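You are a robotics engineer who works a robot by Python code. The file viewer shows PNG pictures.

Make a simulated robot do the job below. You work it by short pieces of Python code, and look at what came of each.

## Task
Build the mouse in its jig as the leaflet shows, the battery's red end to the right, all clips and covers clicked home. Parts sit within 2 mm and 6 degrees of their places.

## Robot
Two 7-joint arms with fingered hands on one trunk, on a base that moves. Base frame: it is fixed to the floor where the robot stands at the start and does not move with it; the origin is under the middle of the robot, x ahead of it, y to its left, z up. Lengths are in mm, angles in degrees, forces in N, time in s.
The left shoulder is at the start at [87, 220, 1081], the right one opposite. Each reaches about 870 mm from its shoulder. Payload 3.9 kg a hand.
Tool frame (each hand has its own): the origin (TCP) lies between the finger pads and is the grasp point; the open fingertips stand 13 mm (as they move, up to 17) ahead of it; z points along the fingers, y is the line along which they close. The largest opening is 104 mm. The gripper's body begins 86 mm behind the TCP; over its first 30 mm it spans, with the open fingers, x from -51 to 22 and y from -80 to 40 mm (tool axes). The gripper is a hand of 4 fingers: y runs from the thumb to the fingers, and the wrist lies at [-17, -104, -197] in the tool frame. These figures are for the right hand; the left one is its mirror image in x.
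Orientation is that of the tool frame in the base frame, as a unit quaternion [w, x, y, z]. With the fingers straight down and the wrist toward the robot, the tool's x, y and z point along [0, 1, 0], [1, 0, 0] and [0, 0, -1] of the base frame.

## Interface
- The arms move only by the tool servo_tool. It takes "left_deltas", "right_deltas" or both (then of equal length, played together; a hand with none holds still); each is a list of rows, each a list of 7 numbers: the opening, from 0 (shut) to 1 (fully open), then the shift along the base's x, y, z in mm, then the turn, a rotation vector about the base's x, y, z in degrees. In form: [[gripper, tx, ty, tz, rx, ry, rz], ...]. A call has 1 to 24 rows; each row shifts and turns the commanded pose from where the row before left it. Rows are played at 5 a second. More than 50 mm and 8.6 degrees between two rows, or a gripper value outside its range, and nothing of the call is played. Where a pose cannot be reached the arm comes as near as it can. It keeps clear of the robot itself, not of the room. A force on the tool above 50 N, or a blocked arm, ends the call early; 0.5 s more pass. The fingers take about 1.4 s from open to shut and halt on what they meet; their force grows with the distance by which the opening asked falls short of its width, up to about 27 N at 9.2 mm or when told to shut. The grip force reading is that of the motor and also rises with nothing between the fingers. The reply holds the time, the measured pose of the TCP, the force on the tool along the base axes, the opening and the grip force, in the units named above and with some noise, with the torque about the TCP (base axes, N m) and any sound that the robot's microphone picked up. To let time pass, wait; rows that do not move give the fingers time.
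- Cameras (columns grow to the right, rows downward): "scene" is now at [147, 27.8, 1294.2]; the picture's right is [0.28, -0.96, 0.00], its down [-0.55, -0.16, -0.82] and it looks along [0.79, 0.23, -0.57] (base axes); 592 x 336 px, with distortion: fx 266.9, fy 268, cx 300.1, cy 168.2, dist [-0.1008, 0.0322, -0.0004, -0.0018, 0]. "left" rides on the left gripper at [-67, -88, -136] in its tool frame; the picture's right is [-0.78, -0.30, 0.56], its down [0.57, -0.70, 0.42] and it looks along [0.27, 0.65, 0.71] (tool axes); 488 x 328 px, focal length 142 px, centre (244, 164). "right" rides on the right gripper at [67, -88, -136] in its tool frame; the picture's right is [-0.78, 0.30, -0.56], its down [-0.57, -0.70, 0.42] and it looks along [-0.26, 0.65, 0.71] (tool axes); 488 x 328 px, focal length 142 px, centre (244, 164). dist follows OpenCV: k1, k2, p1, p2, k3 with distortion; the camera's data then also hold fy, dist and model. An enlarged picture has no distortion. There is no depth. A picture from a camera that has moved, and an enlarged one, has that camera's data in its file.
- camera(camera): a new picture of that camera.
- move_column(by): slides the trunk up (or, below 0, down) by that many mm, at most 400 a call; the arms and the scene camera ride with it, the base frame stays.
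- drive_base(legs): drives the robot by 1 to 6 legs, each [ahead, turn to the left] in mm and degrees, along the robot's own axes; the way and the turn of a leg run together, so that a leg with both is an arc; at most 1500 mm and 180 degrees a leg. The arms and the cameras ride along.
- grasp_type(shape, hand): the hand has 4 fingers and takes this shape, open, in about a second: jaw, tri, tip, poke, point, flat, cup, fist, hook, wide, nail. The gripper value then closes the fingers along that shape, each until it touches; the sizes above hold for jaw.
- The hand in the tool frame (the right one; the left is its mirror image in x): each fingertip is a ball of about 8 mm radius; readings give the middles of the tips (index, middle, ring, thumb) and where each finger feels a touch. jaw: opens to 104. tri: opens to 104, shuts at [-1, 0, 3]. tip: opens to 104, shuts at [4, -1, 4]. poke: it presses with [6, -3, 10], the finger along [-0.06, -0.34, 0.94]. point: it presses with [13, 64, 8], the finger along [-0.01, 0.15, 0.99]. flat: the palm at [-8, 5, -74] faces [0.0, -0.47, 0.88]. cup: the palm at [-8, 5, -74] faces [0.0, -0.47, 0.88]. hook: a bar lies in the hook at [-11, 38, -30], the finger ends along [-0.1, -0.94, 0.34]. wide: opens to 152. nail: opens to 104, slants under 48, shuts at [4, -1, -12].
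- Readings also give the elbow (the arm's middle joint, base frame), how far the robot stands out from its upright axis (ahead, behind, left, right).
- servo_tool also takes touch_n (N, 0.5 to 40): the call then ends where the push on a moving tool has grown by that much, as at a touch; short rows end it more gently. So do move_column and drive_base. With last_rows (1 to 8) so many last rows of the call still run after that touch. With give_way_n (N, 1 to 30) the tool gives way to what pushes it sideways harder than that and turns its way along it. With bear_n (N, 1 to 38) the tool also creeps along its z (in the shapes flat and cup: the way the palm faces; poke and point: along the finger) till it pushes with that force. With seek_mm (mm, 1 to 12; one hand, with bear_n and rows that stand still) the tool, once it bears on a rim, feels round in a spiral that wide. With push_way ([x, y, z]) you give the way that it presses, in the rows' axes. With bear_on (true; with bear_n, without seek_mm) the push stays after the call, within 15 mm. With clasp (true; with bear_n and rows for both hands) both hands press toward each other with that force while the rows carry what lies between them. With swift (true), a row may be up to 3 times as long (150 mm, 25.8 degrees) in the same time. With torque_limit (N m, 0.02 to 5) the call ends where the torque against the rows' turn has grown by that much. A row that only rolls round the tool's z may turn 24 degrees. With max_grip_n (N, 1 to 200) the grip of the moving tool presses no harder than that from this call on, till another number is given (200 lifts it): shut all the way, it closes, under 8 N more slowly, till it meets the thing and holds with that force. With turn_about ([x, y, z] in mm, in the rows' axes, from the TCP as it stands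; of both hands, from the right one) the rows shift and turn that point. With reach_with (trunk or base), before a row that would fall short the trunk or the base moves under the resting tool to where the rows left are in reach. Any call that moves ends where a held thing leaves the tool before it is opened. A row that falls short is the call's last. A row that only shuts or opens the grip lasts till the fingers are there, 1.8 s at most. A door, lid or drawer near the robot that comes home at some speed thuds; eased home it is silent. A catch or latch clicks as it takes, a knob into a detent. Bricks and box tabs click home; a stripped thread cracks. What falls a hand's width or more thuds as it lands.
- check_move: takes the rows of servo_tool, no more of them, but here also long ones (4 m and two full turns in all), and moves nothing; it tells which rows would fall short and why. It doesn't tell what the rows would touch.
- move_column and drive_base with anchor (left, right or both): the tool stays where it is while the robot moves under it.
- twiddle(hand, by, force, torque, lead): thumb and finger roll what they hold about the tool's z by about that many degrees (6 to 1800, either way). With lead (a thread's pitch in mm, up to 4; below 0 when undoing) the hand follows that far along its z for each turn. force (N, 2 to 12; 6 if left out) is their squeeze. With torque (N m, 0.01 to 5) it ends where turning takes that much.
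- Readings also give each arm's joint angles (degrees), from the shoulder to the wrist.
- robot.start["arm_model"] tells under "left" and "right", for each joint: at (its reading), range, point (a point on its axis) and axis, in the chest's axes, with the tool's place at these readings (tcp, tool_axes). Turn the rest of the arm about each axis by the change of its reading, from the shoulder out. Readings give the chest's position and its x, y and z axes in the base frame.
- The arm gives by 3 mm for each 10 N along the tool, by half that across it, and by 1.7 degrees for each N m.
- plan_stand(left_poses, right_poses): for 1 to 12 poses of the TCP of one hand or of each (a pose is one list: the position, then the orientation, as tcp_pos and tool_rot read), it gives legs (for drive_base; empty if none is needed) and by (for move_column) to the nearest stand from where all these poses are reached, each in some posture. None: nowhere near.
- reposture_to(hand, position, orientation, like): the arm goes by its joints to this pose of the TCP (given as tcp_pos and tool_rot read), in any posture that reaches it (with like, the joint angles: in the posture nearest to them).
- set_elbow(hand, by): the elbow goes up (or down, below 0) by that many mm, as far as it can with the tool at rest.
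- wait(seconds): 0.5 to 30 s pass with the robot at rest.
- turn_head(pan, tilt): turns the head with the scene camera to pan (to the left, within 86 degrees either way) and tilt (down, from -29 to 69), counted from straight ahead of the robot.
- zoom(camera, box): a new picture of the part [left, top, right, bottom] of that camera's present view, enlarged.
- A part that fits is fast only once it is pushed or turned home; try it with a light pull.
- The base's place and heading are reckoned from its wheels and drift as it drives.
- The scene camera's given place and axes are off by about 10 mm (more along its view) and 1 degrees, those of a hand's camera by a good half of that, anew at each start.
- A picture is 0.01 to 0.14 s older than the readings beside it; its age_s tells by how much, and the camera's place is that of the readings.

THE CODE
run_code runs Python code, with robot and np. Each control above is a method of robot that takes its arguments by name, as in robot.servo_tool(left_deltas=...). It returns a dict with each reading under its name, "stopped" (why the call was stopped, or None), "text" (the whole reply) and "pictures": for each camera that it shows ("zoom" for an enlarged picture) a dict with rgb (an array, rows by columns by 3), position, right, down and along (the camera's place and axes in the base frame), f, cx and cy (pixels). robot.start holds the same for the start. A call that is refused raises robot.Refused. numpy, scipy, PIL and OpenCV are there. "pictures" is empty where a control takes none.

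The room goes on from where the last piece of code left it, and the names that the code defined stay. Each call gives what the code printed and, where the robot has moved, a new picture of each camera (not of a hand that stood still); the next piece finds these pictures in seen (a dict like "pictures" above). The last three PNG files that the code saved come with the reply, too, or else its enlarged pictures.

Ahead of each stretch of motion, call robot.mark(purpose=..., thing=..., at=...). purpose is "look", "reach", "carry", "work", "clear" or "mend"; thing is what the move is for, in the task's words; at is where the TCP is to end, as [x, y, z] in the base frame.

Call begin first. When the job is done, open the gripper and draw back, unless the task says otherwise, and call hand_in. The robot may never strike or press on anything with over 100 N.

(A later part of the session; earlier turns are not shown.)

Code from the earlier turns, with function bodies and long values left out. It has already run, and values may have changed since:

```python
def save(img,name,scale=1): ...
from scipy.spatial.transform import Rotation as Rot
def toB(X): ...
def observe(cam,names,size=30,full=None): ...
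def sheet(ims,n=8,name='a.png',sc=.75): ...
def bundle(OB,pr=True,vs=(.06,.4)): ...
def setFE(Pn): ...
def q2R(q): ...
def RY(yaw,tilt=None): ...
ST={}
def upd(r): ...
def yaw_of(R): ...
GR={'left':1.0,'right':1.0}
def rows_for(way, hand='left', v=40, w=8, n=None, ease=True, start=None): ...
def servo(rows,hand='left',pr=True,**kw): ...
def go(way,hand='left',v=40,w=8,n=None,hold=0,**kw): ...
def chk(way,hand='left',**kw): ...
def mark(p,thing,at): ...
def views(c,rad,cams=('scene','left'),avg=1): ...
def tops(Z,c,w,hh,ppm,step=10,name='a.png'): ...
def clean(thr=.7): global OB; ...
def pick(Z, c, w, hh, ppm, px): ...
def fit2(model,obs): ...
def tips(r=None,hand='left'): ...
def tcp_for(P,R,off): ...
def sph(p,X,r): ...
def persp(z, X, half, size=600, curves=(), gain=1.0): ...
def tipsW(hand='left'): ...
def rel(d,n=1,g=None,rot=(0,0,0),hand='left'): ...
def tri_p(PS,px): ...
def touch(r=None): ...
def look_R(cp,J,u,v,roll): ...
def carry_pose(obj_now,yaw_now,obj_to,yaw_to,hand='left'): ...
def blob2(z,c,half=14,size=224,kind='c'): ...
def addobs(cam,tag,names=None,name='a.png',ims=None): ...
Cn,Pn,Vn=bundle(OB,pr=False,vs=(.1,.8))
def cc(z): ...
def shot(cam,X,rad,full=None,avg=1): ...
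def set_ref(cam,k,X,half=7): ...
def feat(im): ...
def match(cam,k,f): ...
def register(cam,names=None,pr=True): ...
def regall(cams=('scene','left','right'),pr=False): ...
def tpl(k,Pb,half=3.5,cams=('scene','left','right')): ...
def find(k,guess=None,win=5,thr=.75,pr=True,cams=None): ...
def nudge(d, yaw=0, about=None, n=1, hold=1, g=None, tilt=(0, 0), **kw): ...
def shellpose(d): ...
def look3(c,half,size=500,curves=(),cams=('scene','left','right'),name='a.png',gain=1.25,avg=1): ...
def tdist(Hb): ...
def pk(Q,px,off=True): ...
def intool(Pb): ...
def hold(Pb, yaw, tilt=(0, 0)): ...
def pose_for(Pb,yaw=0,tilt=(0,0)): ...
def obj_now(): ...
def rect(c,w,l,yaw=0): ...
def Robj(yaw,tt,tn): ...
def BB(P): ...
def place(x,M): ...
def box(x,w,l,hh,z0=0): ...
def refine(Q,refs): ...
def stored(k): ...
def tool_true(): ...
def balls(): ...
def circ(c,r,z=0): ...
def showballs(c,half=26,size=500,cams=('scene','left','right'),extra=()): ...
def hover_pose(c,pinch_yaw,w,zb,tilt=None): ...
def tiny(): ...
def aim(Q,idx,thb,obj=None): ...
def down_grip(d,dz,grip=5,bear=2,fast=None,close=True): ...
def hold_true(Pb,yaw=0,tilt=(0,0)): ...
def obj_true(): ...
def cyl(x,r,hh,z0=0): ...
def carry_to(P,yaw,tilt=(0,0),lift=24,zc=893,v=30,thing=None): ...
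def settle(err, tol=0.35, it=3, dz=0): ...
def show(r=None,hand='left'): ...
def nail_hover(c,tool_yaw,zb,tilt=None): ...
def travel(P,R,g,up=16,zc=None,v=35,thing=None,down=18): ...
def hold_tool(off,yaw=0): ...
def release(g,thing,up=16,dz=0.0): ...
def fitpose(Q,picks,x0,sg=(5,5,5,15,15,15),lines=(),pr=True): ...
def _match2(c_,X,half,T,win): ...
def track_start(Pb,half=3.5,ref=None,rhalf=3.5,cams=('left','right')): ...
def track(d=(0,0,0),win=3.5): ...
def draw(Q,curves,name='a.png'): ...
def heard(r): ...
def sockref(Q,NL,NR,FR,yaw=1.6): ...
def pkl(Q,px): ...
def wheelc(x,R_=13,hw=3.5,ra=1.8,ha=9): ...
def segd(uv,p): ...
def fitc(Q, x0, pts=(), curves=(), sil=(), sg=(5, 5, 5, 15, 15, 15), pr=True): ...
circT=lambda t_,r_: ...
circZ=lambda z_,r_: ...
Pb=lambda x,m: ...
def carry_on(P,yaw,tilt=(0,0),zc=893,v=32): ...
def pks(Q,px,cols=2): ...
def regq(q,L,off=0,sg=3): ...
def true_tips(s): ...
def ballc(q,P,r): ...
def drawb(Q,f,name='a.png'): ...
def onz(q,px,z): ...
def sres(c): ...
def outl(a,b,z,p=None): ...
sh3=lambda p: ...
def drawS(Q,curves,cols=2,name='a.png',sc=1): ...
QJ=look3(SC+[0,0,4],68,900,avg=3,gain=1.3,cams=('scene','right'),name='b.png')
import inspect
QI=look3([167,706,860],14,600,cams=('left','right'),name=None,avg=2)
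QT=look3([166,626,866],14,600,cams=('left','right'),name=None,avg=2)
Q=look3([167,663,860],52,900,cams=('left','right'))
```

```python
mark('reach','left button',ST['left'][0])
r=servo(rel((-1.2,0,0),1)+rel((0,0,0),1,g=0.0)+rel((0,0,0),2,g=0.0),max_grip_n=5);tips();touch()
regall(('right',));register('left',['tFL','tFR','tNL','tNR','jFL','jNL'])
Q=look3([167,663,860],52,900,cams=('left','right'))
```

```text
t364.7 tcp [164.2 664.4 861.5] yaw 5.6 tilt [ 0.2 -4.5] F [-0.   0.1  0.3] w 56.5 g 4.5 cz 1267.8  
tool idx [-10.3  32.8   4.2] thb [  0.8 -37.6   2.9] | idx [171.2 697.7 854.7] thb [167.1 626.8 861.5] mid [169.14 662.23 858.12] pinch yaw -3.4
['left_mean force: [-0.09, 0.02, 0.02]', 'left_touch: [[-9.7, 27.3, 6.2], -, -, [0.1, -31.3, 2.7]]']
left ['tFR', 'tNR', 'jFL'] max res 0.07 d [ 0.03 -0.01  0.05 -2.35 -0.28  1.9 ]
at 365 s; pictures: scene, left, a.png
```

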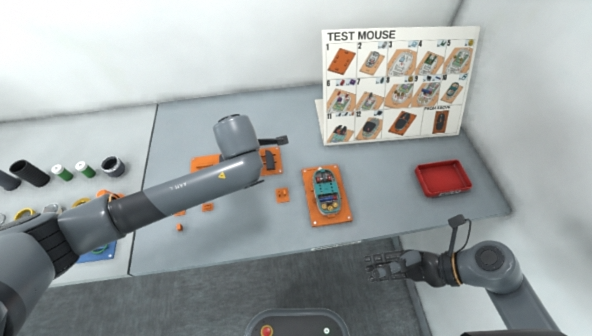

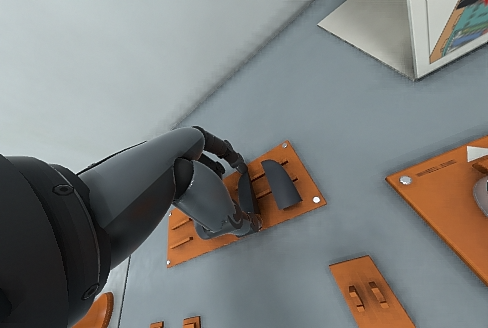

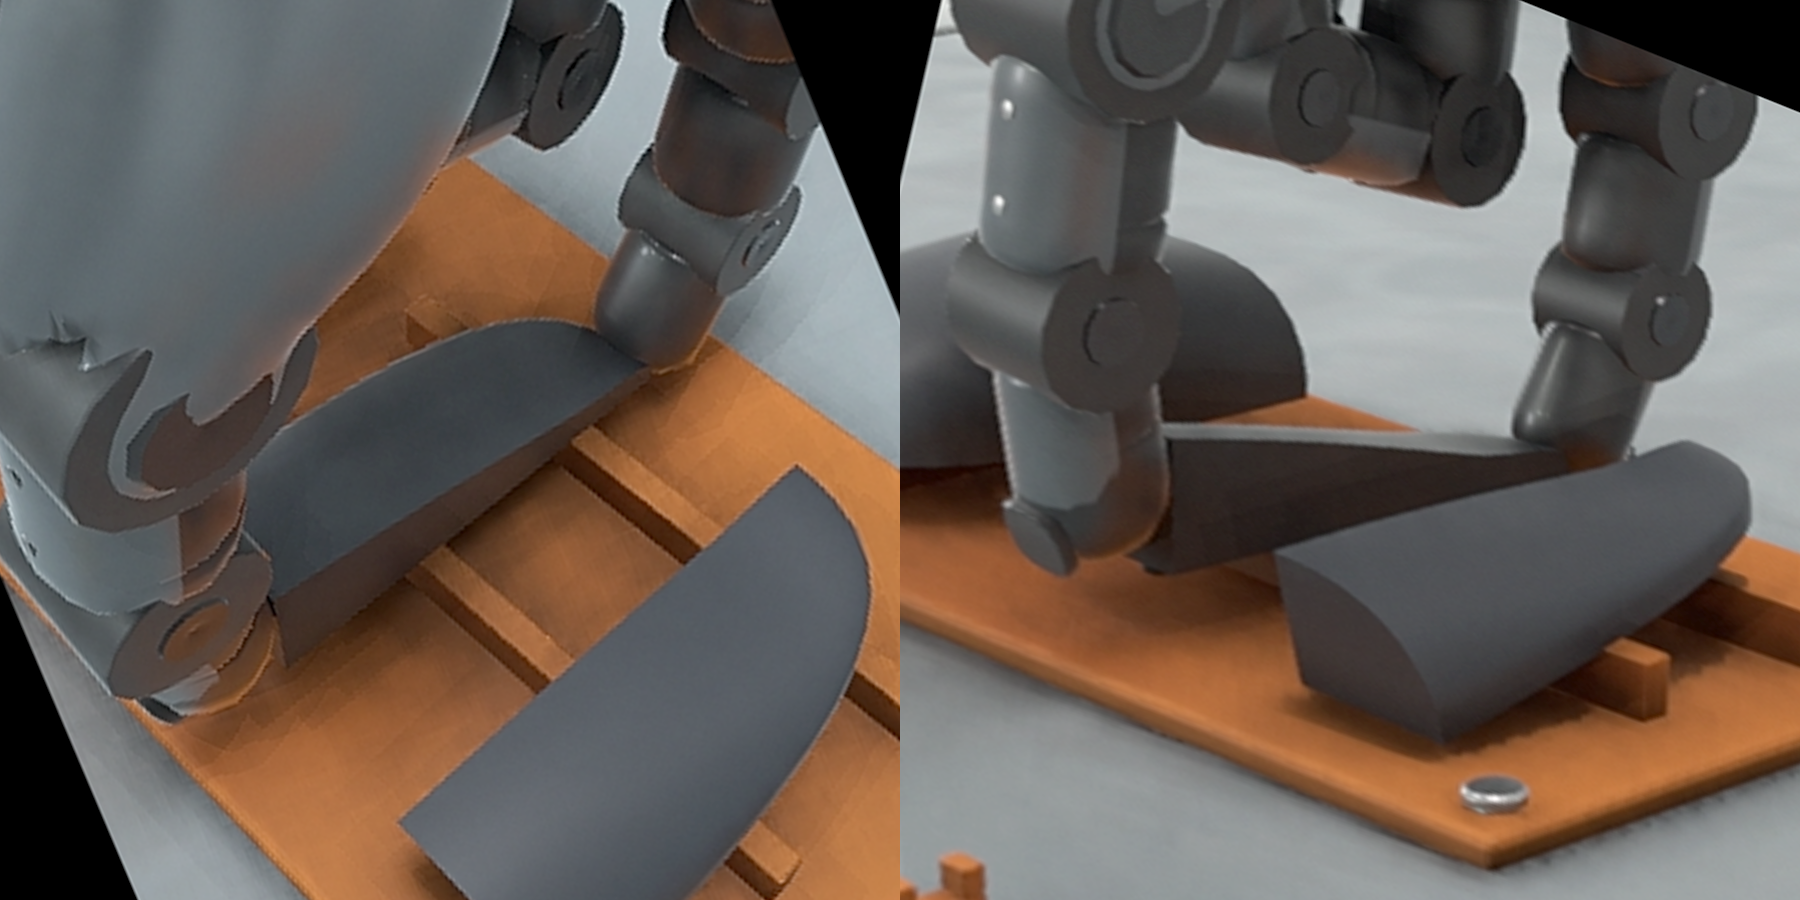

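```python
hs=dict(L1=[(339,394),(1353,378)],L2=[(358,443),(1312,397)],L3=[(380,499),(1265,417)],R1=[(511,339),(1485,437)],R2=[(532,388),(1444,457)],R3=[(555,442),(1396,480)])
for k,v in hs.items(): print(k,pk(QJ,v))
for nm,px in dict(rit=[(273,598),(1171,439)],rib=[(287,667),(1173,573)],nit=[(646,364),(1559,452)]).items(): print(nm,pk(Q,px))
save(np.hstack([q['rgb'] for q in QJ]),'b.png')
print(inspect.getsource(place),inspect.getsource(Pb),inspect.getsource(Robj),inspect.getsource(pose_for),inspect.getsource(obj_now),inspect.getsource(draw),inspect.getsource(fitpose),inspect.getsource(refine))
```

```text
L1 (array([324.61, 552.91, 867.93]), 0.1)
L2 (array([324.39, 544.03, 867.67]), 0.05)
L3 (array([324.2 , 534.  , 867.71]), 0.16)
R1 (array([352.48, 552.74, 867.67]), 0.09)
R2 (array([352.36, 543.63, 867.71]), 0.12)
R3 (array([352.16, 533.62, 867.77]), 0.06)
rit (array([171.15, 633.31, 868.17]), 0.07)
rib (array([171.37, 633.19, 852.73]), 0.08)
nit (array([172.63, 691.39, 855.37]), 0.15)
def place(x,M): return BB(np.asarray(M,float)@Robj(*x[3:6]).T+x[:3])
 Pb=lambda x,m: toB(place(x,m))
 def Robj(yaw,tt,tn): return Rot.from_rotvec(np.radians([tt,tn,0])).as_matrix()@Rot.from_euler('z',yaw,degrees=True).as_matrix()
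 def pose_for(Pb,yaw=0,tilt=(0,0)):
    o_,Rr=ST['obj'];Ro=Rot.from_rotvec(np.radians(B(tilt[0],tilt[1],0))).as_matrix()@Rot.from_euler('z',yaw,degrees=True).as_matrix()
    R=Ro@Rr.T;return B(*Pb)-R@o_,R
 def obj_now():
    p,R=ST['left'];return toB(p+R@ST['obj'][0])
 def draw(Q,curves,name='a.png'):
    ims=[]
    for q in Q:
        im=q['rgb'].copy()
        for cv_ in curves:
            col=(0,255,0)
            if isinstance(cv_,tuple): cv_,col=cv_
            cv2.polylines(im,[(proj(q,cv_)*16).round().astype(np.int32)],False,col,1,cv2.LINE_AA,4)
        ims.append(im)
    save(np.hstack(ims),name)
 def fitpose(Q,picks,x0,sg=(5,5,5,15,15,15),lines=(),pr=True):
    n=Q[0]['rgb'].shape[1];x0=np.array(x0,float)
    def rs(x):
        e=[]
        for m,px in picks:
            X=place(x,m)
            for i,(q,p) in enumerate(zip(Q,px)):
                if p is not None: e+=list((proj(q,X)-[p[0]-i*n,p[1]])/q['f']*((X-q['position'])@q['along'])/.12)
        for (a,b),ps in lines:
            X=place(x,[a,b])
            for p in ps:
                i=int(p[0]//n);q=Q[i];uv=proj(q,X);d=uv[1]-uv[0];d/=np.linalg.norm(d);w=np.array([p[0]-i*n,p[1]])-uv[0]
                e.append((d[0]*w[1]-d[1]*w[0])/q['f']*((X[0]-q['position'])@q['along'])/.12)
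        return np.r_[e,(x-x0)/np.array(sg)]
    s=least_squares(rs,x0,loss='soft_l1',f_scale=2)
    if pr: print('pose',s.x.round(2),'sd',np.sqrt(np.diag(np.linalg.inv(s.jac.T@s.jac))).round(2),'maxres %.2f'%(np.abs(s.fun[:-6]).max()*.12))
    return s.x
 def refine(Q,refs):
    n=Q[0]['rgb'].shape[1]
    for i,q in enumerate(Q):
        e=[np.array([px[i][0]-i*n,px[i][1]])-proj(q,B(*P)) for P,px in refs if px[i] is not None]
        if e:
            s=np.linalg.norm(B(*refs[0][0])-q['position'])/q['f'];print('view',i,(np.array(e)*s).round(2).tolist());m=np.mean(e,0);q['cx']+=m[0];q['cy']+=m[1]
at 365 s; pictures: b.png
```

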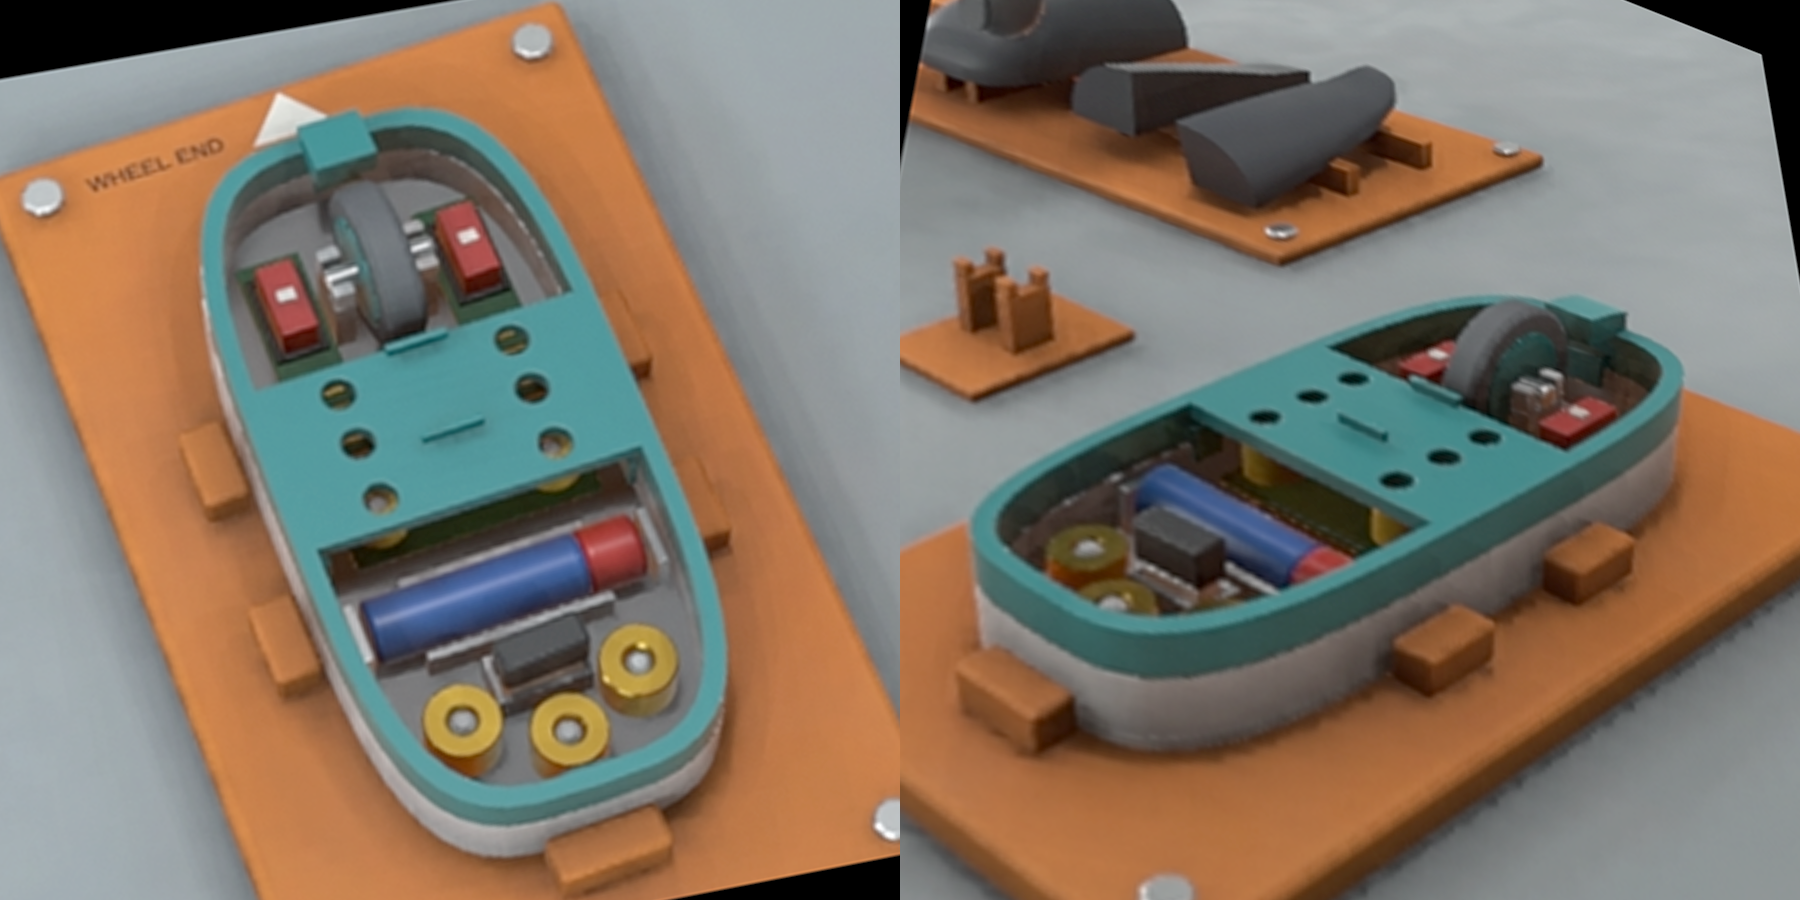

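```python
XM=np.array([338.38,538.82,867.73,-0.6,0,0])
SL=Pb(XM,(-5.7,1,0));SR=Pb(XM,(5.7,1,0));print(SL,SR)
hold((171.3,633.2,852.6),-1.3,(-0.3,0))
r=carry_to(SL+[-0.5,0,14],-0.6,lift=20,zc=895,thing='left button');tips()
regall(('right',));register('left',['jFL','jFR','jNL','jNR','tNR'])
Q=look3(SL+[-5,26,10],48,900,cams=('left','right'))
```

```text
[332.69078432 539.87963434 867.73      ] [344.09015925 539.760256   867.73      ]
['left_touch: [[-10.3, 28.3, 6.7], -, -, [-0.6, -30.9, 2.7]]']
t367.4 tcp [287.6 591.  904.9] yaw 6.1 tilt [ 0.4 -4.3] F [ 0.3 -0.9  0.3] w 31.5 g 0.1 cz 1268.7 STOP stopped in row 7 (left hand): the held thing left the tool; the commanded p 
[]
tool idx [-9.4 22.8  3.6] thb [  0.1 -27.3   2.9] | idx [294.5 614.3 899.6] thb [290.4 563.7 904.1] mid [292.46 589.03 901.82] pinch yaw -4.7
left ['jFL', 'jFR', 'jNL', 'jNR'] max res 0.12 d [ 0.02  0.05  0.06 -3.13  0.01  1.18]
at 368 s; pictures: scene, left, a.png
```

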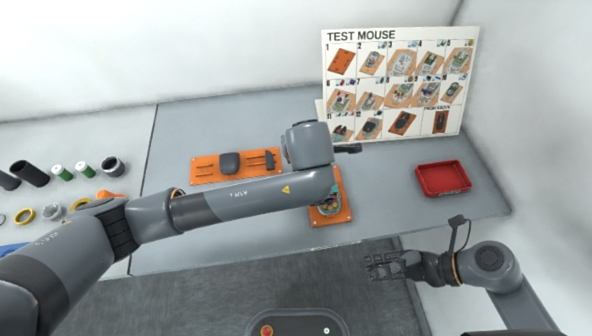

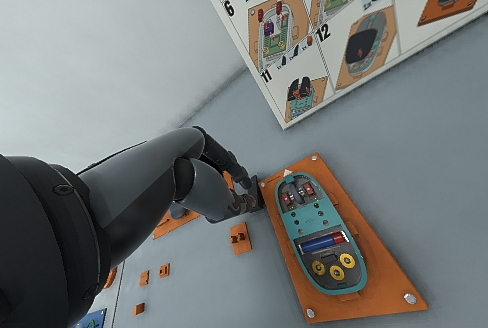

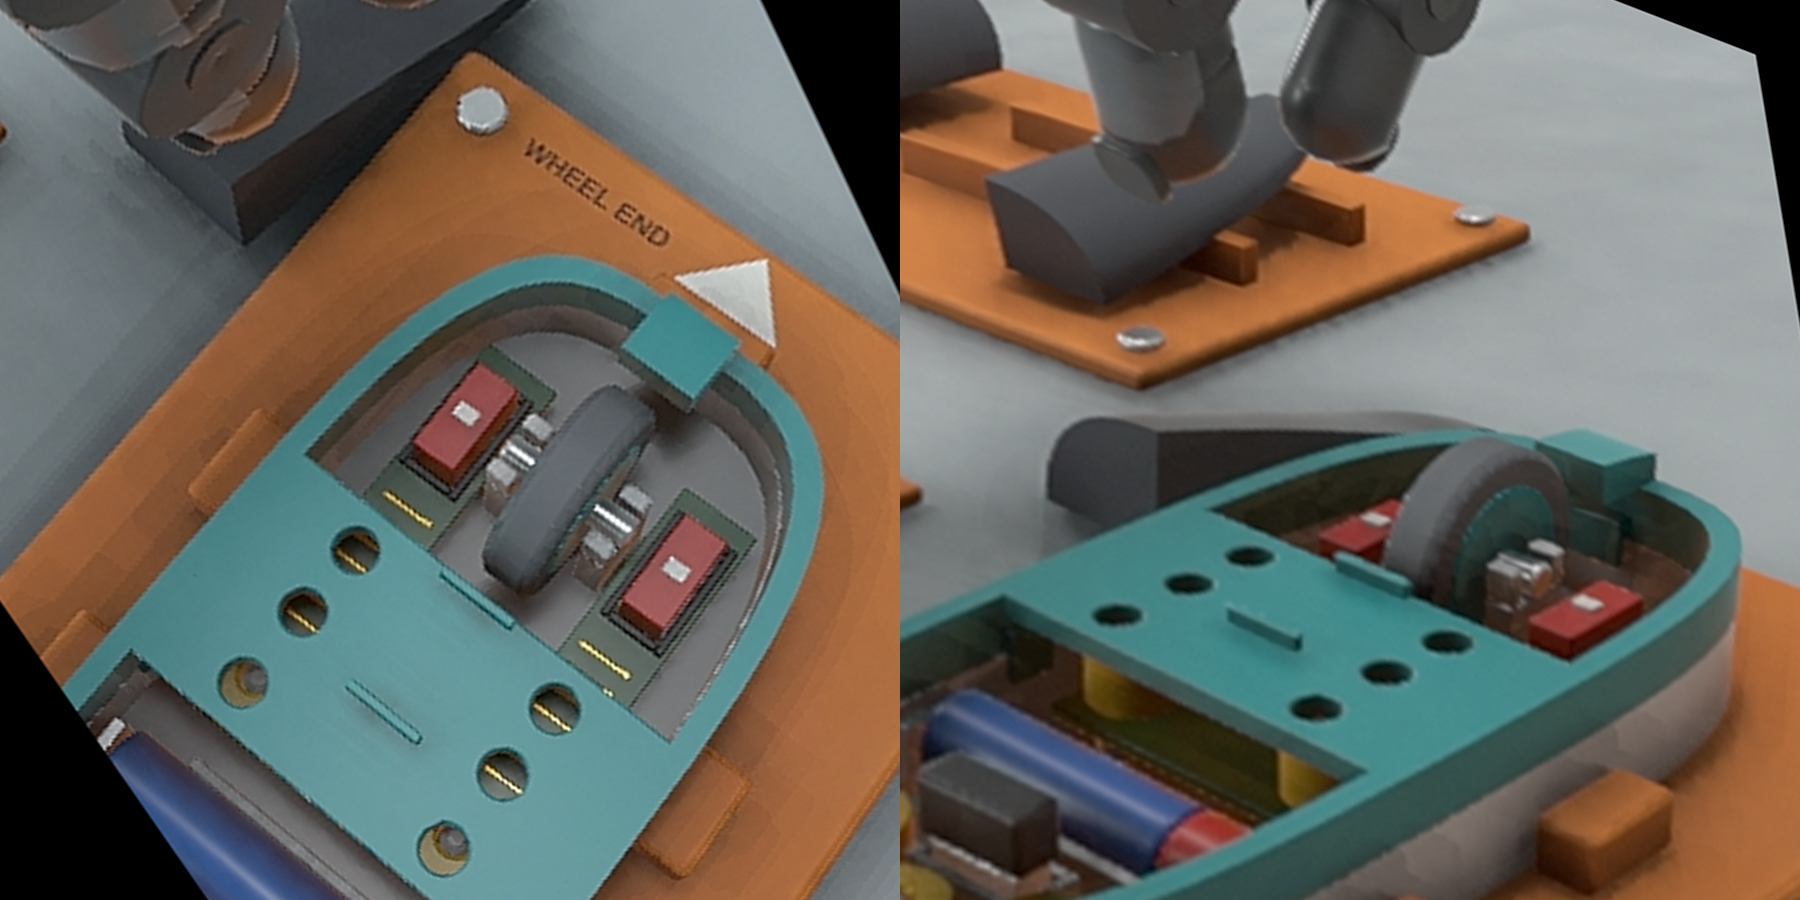

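```python
print(ST['r']['text'])
Q=look3([272,600,850],52,900,cams=('left','right'))
print(onz(Q[0],(245,243),843) if True else '')
```

```text
t: 367.4
left_tcp_pos: [638.8, 154.7, 904.9]
left_tool_rot: [-0.015, 0.377, 0.925, -0.035]
left_force: [-0.5, -0.8, 0.3]
left_moment: [-0.03, -0.02, 0.01]
left_width: 31.5
left_grasp_force: 0.1
left_shape: tip
left_fingertips: [[-9.4, 22.8, 3.6], [11.2, -4.4, -46.1], [29.1, -6.7, -54.9], [0.1, -27.3, 2.9]]
left_joint angles: [38.8, 23.6, -67.2, 107.0, 11.7, -97.4, 90.9]
left_elbow: [289.2, 309.7, 1062.7]
right_tcp_pos: [512.0, -93.0, 870.5]
right_tool_rot: [-0.637, 0.668, 0.372, -0.098]
right_force: [-0.2, 0.3, 0.2]
right_moment: [-0.01, 0.01, 0.0]
right_width: 103.5
right_grasp_force: 0.1
right_shape: jaw
right_fingertips: [[12.2, 59.6, 3.5], [-11.1, 60.1, 4.0], [-35.3, 59.9, -0.5], [0.3, -60.6, 0.9]]
right_joint angles: [-41.6, 33.7, 2.6, 113.7, -97.9, 71.0, -126.0]
right_elbow: [310.6, -452.9, 1081.8]
left joints allow a turn about the tool's z of: [260.0, -30.0]
trunk travel left (down, up): [-721.0, 219.0]
robot x, y, heading: [206.4, -85.7, 31.5]
stands out: [546.0, 243.0, 353.0, 445.0]
chest position: [204.0, -80.0, 1268.7]
chest axes: [[0.8552, 0.5184, -0.0002], [-0.5184, 0.8551, -0.0022], [-0.001, 0.002, 1.0]]
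head pan, tilt: [-0.1, 57.1]
stopped in row 7 (left hand): the held thing left the tool; the commanded pose is now the measured one
[228.31450648 603.31768944 843.        ]
at 368 s; pictures: a.png
```

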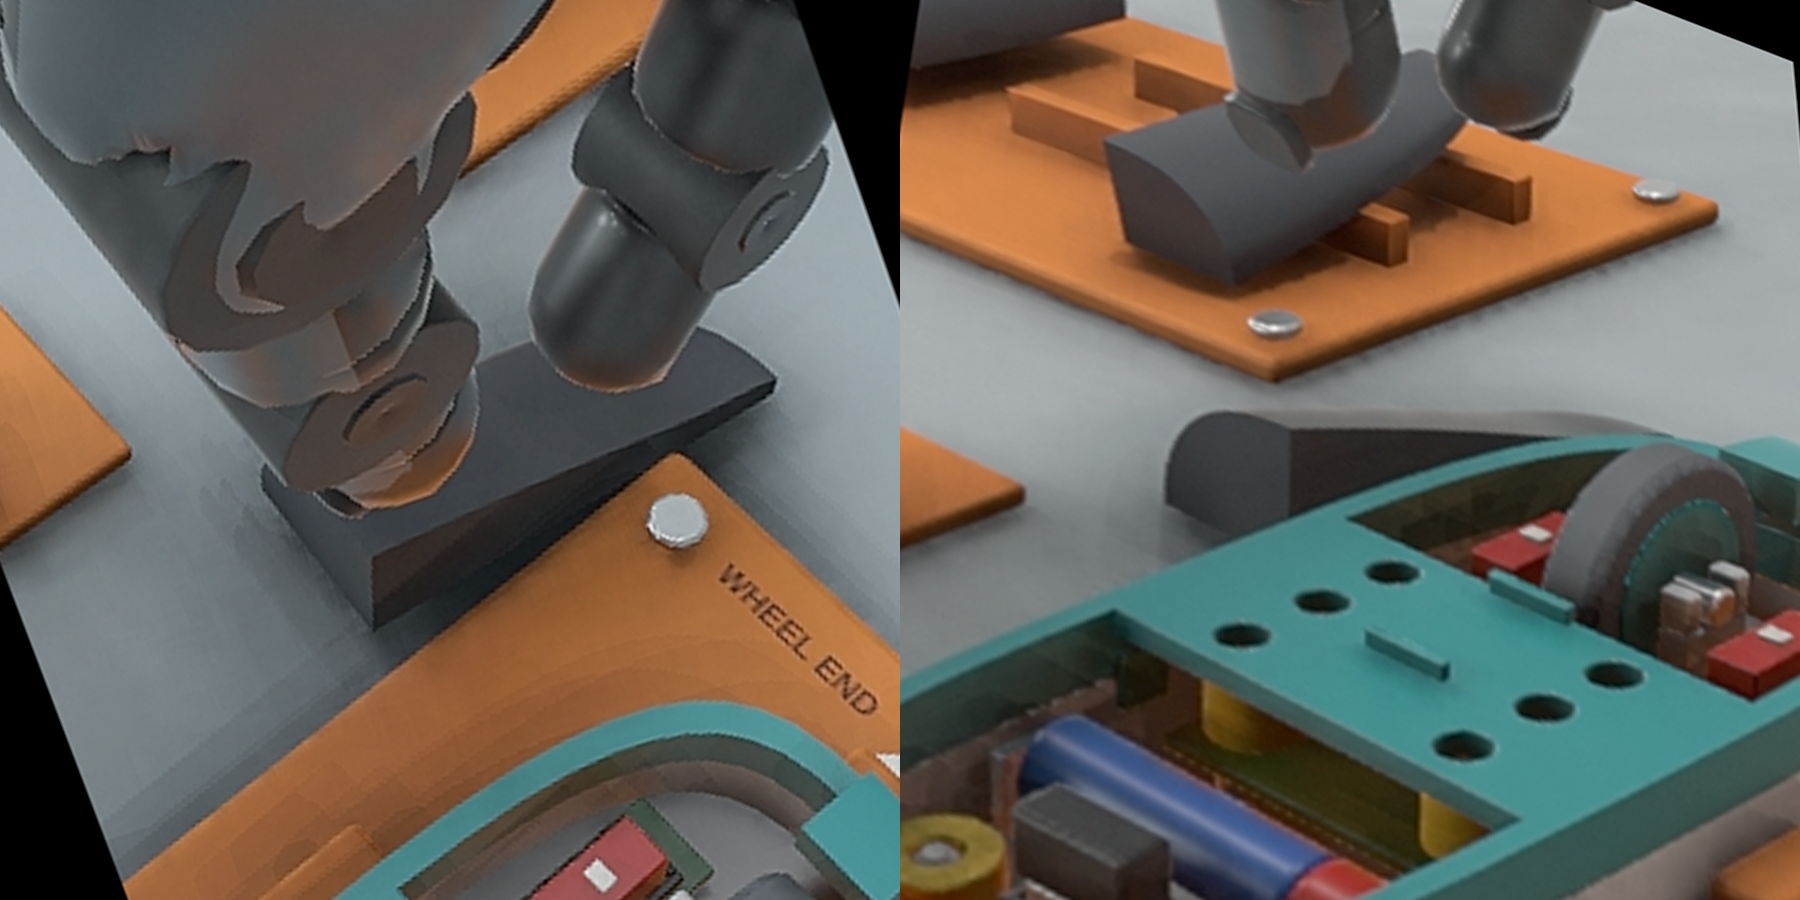

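```python
print('RIT',pk(Q,[(372,556),(1289,428)]),'ROB',pk(Q,[(262,482),(1167,503)]))
MB=dict(RIB=(0,0,0),RIT=(0,0,15.8),NIT=(0,58.7,3),NIB=(0,58.7,0),ROB=(-23,0,0))
x=fitpose(Q,[(MB['RIT'],[(372,556),(1289,428)]),(MB['ROB'],[(262,482),(1167,503)]),(MB['RIB'],[(374,629),None]),(MB['NIT'],[(777,378),None]),(MB['NIB'],[(773,393),None])],[275,575,846,-8,-4,0])
for k in MB: print(k,Pb(x,MB[k]).round(2))
print({k:toB(v).round(1) for k,v in Pn.items() if k[0] in 'jt'})
print('plate corner',onz(Q[0],(678,453),845.3),onz(Q[0],(400,665),845.3),'wheel stand corner',onz(Q[0],(131,452),844))
Qz=look3(Pb(x,(-10,30,3)),36,900,cams=('left','right'),gain=1.8,avg=3)
```

```text
RIT (array([281.98, 580.62, 861.81]), 0.14) ROB (array([258.62, 582.9 , 844.49]), 0.43)
pose [282.08 579.91 845.71  -5.98  -3.42  -1.25] sd [0.15 0.11 0.19 0.15 0.19 0.4 ] maxres 0.50
RIB [282.08 579.91 845.71]
RIT [281.73 580.85 861.48]
NIT [288.16 638.37 845.35]
NIB [288.23 638.19 842.36]
ROB [259.21 582.29 845.07]
{'jFL': array([295.9, 613.2, 849.8]), 'jFR': array([379.8, 613.2, 849.8]), 'jNL': array([295.9, 465.3, 849.8]), 'jNR': array([379.8, 465.3, 849.8]), 'tFL': array([ -4.8, 702.1, 846.1]), 'tFR': array([231. , 702.2, 846.1]), 'tNL': array([ -4.7, 626.1, 846.1]), 'tNR': array([231. , 626.1, 846.1])}
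plate corner [287.83808382 621.9352164  845.3       ] [287.28788621 579.35056642 845.3       ] wheel stand corner [244.56205603 573.56425877 844.        ]
at 368 s; pictures: a.png
```

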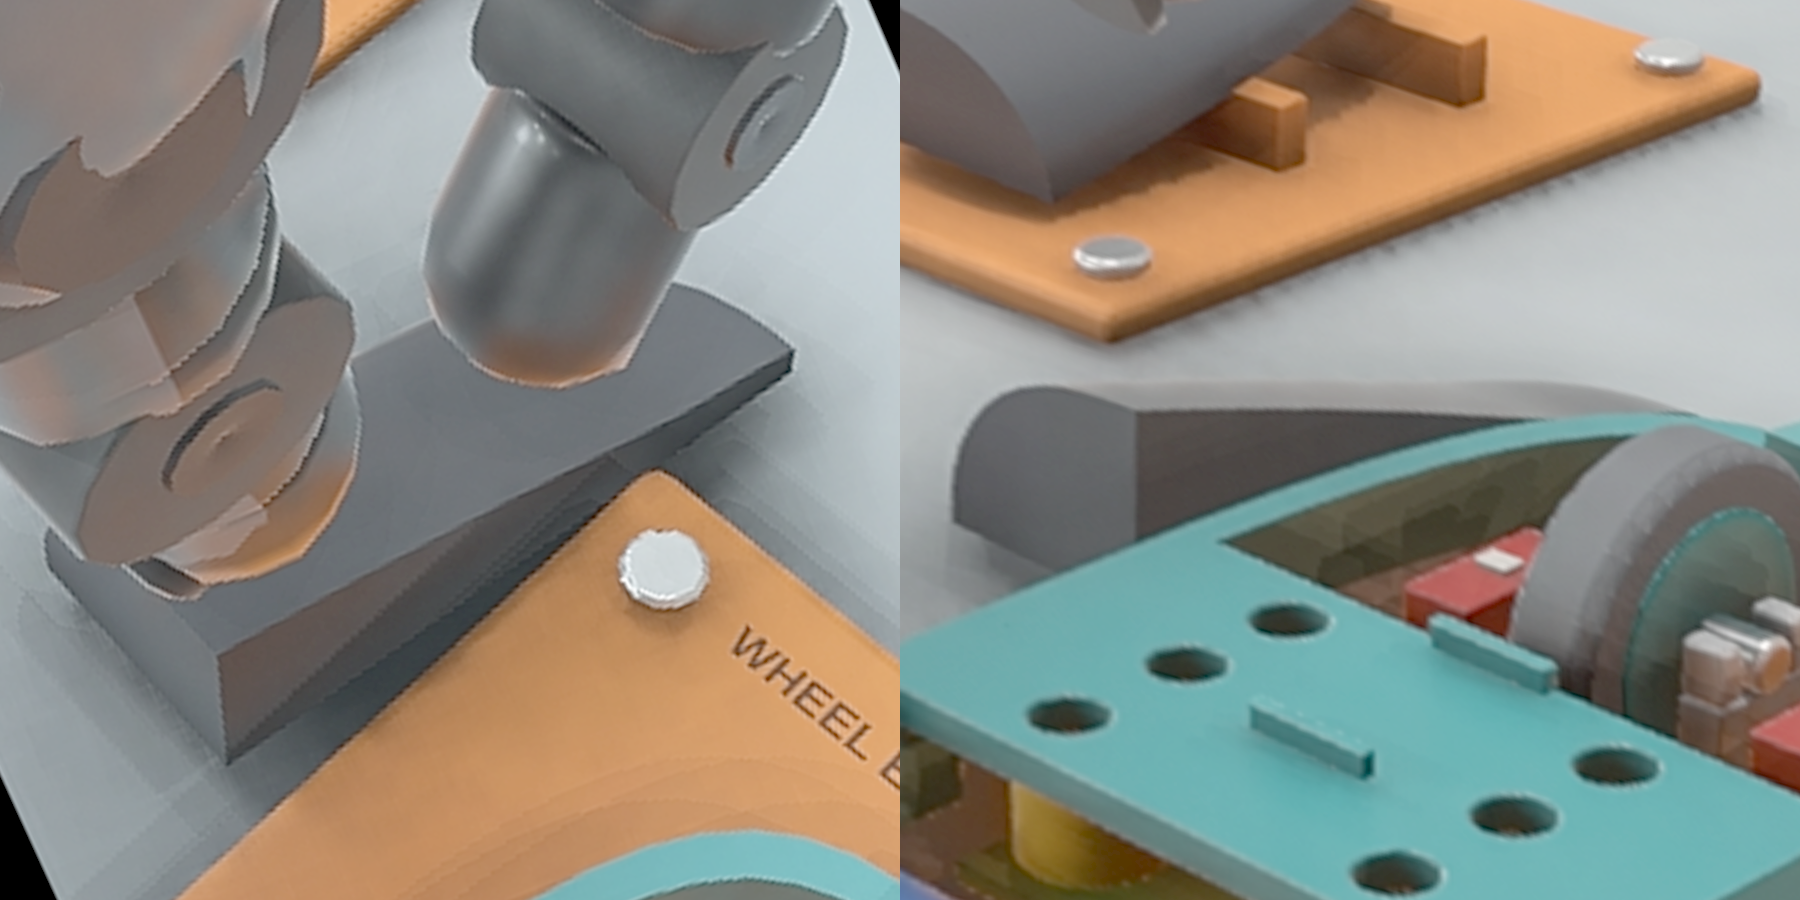

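```python
XB=x.copy();QB0=Q
P,R=nail_hover((274.2,601.4),-87.5,874.5,(-2,-8,0))
p0,R0=ST['left']
Rm=Rot.from_rotvec(Rot.from_matrix(R@R0.T).as_rotvec()*.6).as_matrix()@R0
mid=p0*.4+P*.6;mid[2]=893
way=[(mid,Rm,.24),(P,R,.24)]
GRs=GR['left'];GR['left']=1
print(robot.check_move(left_deltas=rows_for(way,'left',30,8))['text'][:600])
mark('mend','left button',P-[0,0,20])
r=upd(robot.grasp_type(shape='nail',hand='left'));GR['left']=1;show(r)
r=go(way,v=30,hold=2);tips()
regall(('scene','right'));register('left',['jFL','jFR','jNL','jNR','tNR','tFR'])
Q=look3([283,598,866],50,600)
```

```text
every row is in reach
left fingertips at the last pose, as now bent (base frame): [[645.0, 158.0, 860.0], [648.0, 185.0, 908.0], [659.0, 202.0, 915.0], [636.0, 179.0, 858.0]]
t369.2 tcp [289.5 591.4 904.7] yaw 6.1 tilt [ 0.3 -4.2] F [ 0.6  0.1 -0.6] w 92.8 g 0.0 cz 1268.1  
t372.6 tcp [278.2 605.3 863. ] yaw -87.3 tilt [ 7.9 -1.8] F [-0.2  0.4  0.1] w 25.1 g 0.1 cz 1268.2  
tool idx [ -9.   20.9 -11.7] thb [ -0.9 -20.6 -13. ] | idx [297.6 597.6 877.8] thb [256.  603.8 873.1] mid [276.83 600.71 875.43] pinch yaw -98.5
left ['jFL', 'jNL', 'tNR', 'tFR'] max res 0.19 d [-0.02  0.02  0.11 -0.36 -0.61 -0.69]
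at 373 s; pictures: scene, left, a.png
```

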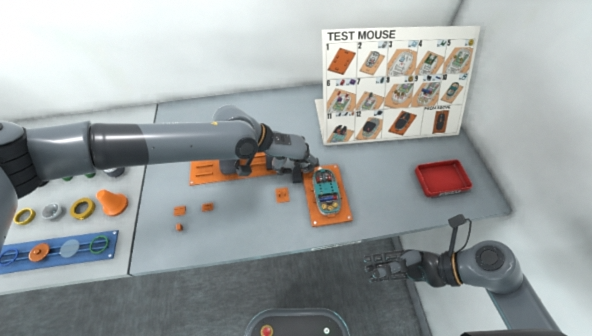

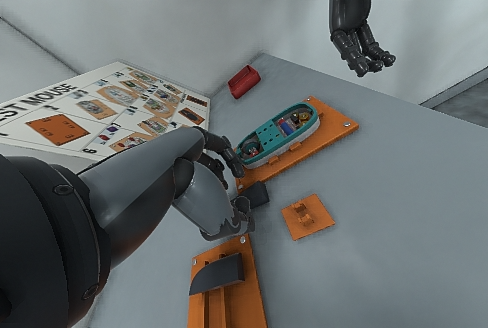

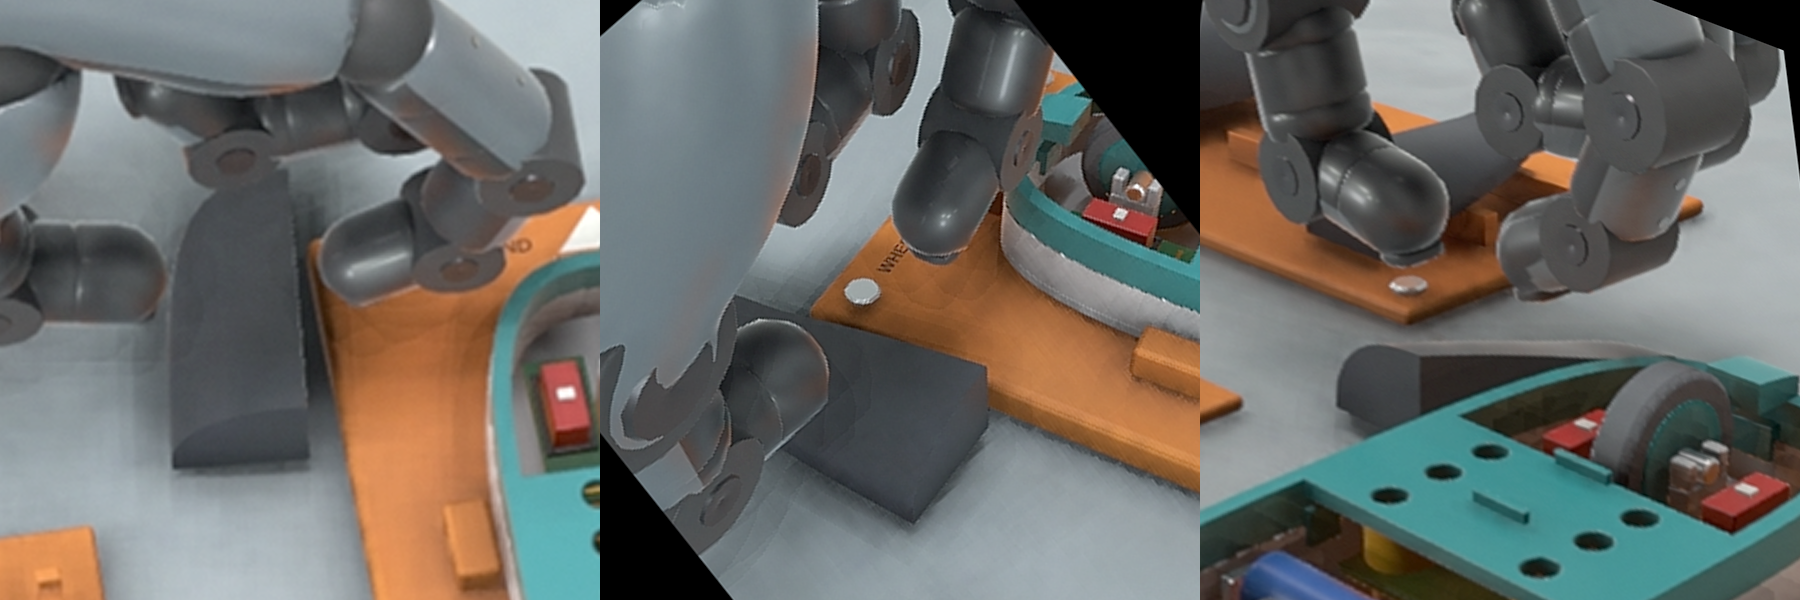

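```python
QI=look3([305,597,885],26,600,name=None,avg=2)
QT=look3([256,603,876],26,600,name=None,avg=2)
save(np.vstack([np.hstack([q['rgb'] for q in QI]),np.hstack([q['rgb'] for q in QT])]),'b.png')
print(true_tips(np.zeros(3)))
print('DIP',pk(Q,[(460,270),(1021,148),(1577,243)]),'PIP',pk(Q,[(533,187),None,(1625,112)]))
```

```text
(array([294.2720985 , 598.56879256, 877.81278518]), array([253.77524607, 603.6087738 , 874.09625204]))
DIP (array([307.82, 588.62, 884.63]), 0.66) PIP (array([318.49, 587.06, 908.44]), 0.35)
at 373 s; pictures: b.png
```

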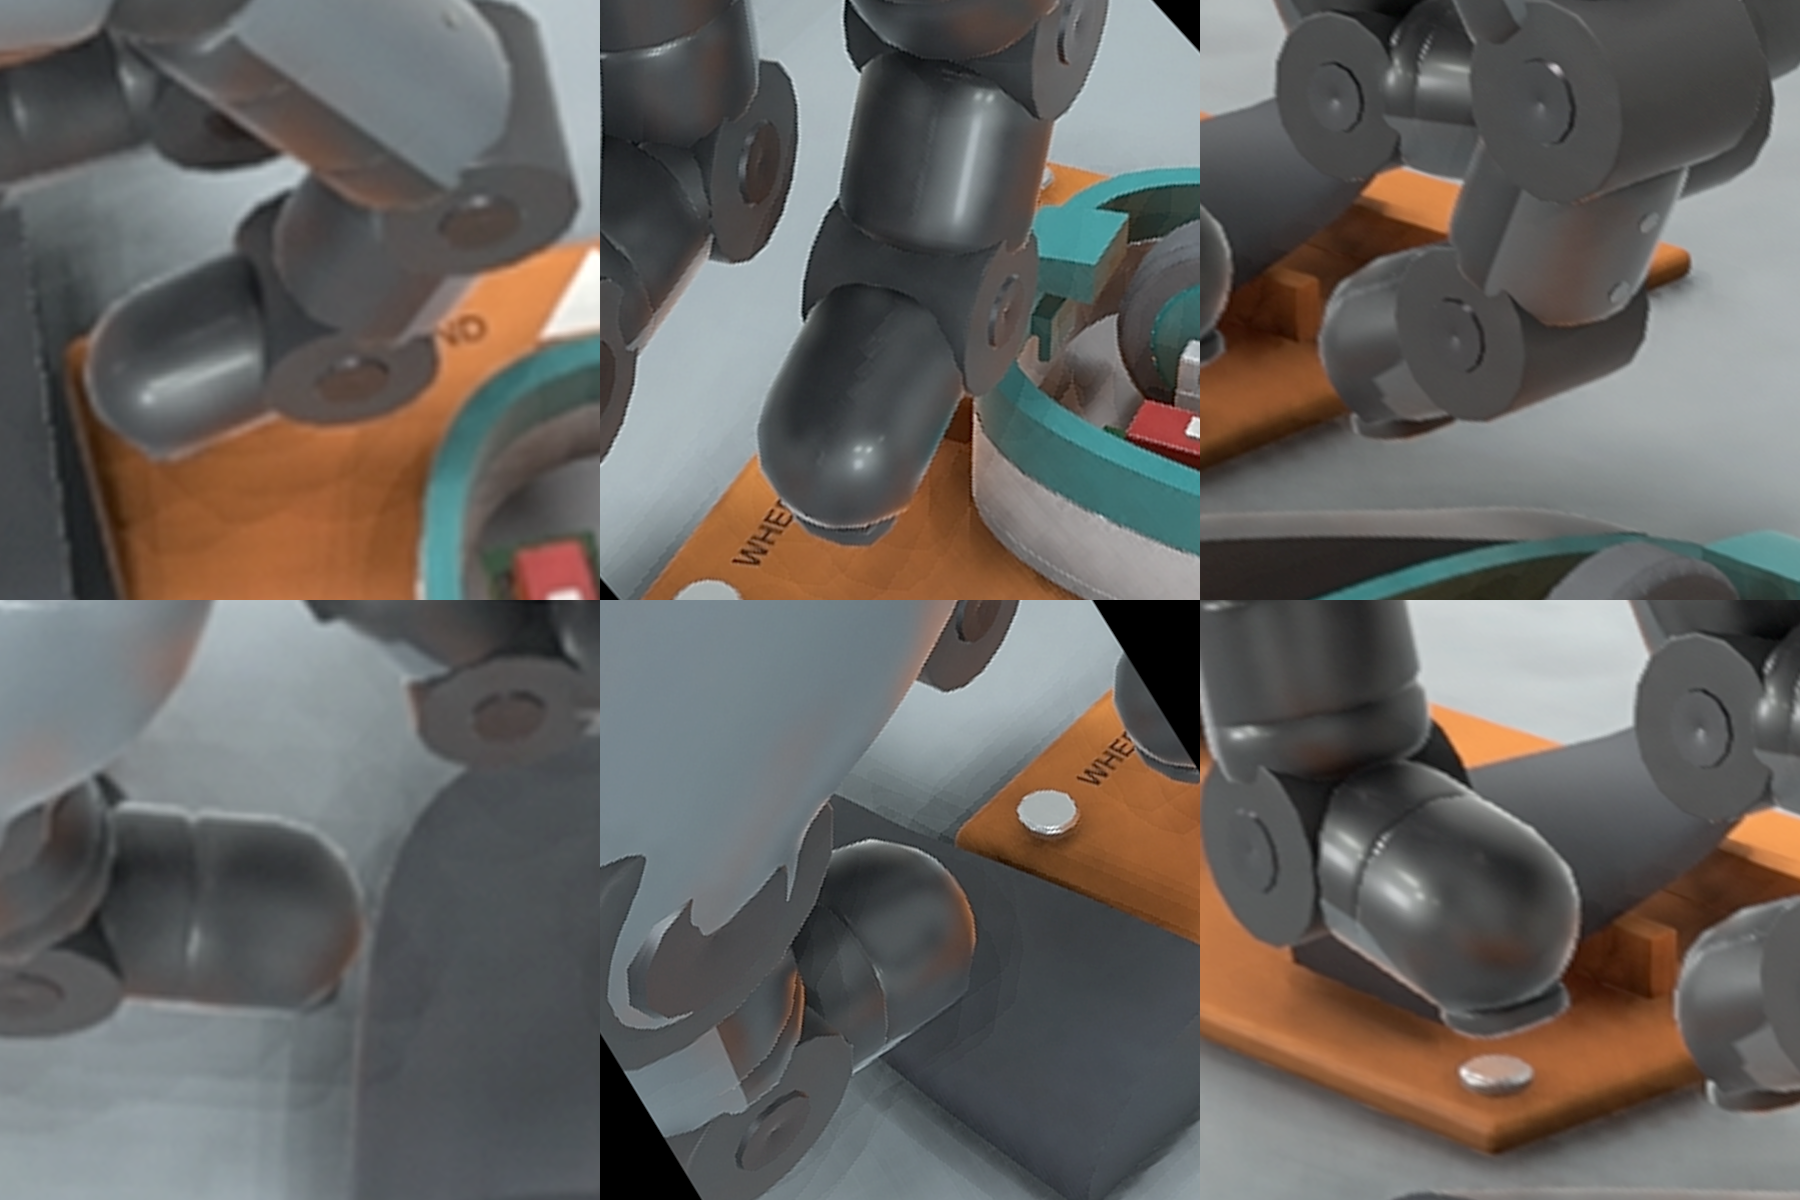

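```python
I,e=pk(QI,[(165,375),(838,447),(1395,340)]);print('I',I,e)
print('DIP',pk(QI,[(353,378),(1008,305),(1462,338)]),'PIP',pk(QI,[(482,220),(1075,25),(1548,102)]))
T,e=pk(QT,[(275,312),(885,328),(1490,312)]);print('T',T,e)
print('thumb IP',pk(QT,[(35,390),(772,525),(1250,250)]))
# index nail: ray in left view, cut at several t
for nm,q,px in (('idx nail L',QI[1],(240,542)),('idx nail R',QI[2],(180,437)),('thb nail R lo',QT[2],(290,436)),('thb nail R far',QT[2],(366,405)),('thb nail R near',QT[2],(243,412))):
    print(nm,[onz(q,px,z).round(1).tolist() for z in ((868,869,870) if nm[0]=='i' else (863.5,864.5,865.5))])
Qp=look3([283,598,850],30,600,name='a.png',avg=2,gain=1.5)
print('plate edge',[onz(Q[0],p,849).round(1) for p in [(316,250),(338,400),(372,590)]])
```

```text
I [292.62 596.85 878.01] 0.42
DIP (array([308.06, 588.34, 884.8 ]), 0.35) PIP (array([318.47, 587.18, 907.66]), 0.37)
T [254.01 603.27 874.14] 0.35
thumb IP (array([231.63, 595.82, 876.11]), 0.85)
idx nail L [[291.7, 596.7, 868.0], [290.7, 596.2, 869.0], [289.7, 595.7, 870.0]]
idx nail R [[290.0, 597.6, 868.0], [291.7, 595.8, 869.0], [293.4, 594.0, 870.0]]
thb nail R lo [[255.6, 602.1, 863.5], [257.5, 600.4, 864.5], [259.4, 598.6, 865.5]]
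thb nail R far [[254.7, 612.3, 863.5], [256.6, 610.5, 864.5], [258.5, 608.6, 865.5]]
thb nail R near [[248.5, 603.2, 863.5], [250.4, 601.4, 864.5], [252.3, 599.6, 865.5]]
plate edge [array([289.1, 618. , 849. ]), array([287.8, 587.7, 849. ]), array([287.2, 551.1, 849. ])]
at 373 s; pictures: a.png
```

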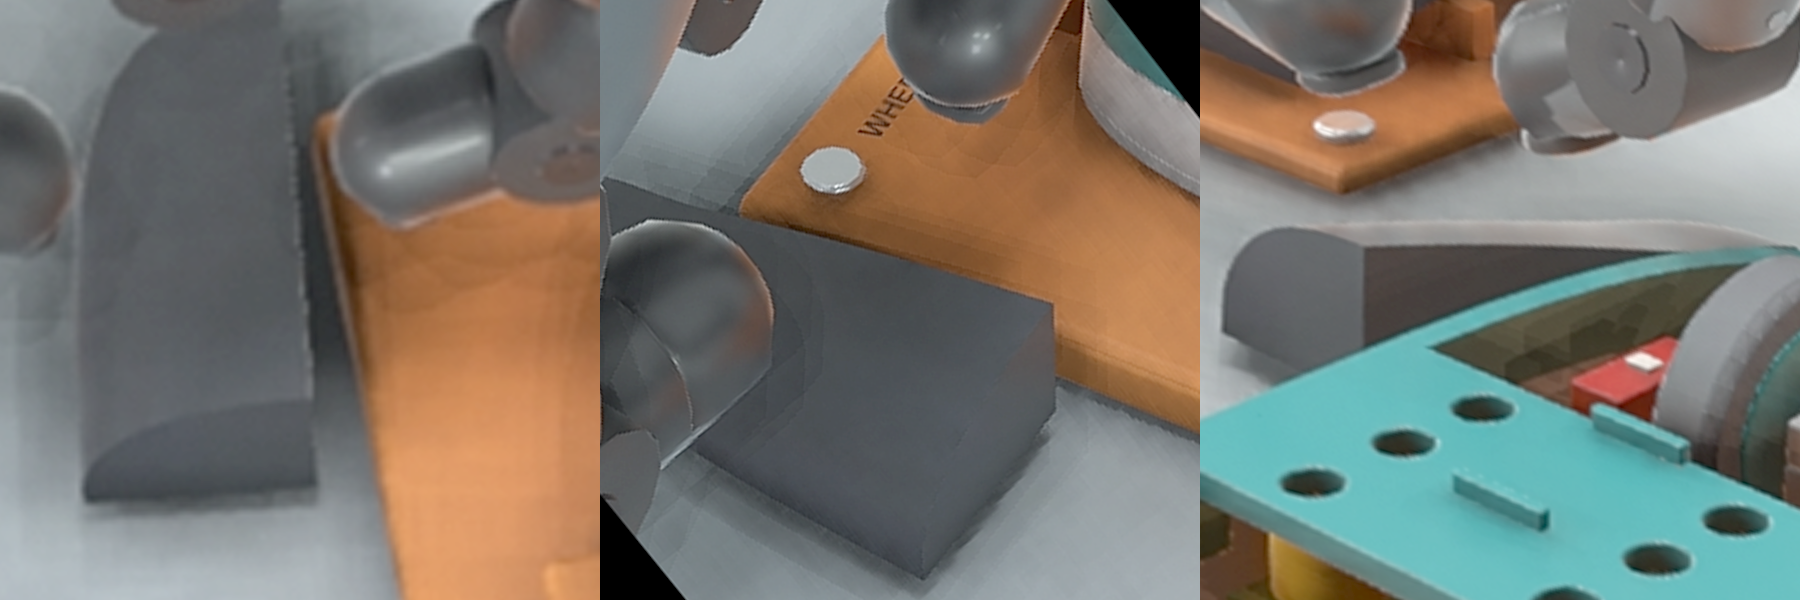

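```python
x=fitpose(Qp,[(MB['RIT'],[(311,399),(1054,304),(1364,245)]),(MB['ROB'],[(85,499),(924,577),(1224,331)]),(MB['RIB'],[(317,484),(1055,412),None])],XB,sg=(5,5,5,.5,.5,5))
Tg=Pb(XB,(-4.5,-9.5,11));Ig=Pb(XB,(-5.5,60,9.4));Ig[2]=850.6;print(Tg,Ig)
tilt=np.degrees(np.arctan2(Ig[2]-Tg[2],69.5));print(tilt)
R=RY(2.2,(tilt,0,0));P=tcp_for((Tg+Ig)/2+[0,0,13],R,(-5,-1.2,-3))
p0,R0=ST['left']
Rf=lambda f:Rot.from_rotvec(Rot.from_matrix(R@R0.T).as_rotvec()*f).as_matrix()@R0
m1=p0*.6+P*.4;m1[2]=869;m2=p0*.1+P*.9;m2[2]=870
mark('mend','left button',P-[0,0,13])
r=go([(m1,Rf(.45),.30),(m2,Rf(.9),.553),(P,R,.553)],v=20,hold=4);tips()
regall(('right',));register('left',['jFL','jFR','jNL','jNR','tNR','tFR'])
Q=look3([280,606,858],50,900,cams=('left','right'),gain=1.5)
```

```text
pose [281.63 579.84 844.66  -6.22  -3.43  -1.48] sd [0.06 0.09 0.12 0.27 0.35 0.31] maxres 0.36
[276.36625343 571.60083352 857.10501927] [282.68752492 640.61202137 850.6       ]
-5.347157734083959
t376.1 tcp [271.8 607.1 864.6] yaw 2.4 tilt [-0.  -5.4] F [ 0.7  0.7 -0.1] w 56.9 g 0.1 cz 1268.7  
tool idx [-9.7 34.9 -4.9] thb [  0.4 -38.1  -6.4] | idx [280.1 642.7 866.2] thb [273.  569.8 874.5] mid [276.55 606.26 870.36] pinch yaw -5.6
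left ['jFL', 'jFR'] max res 0.01 d [-0.   -0.03  0.01 -3.46  0.21  1.09]
at 376 s; pictures: scene, left, a.png
```

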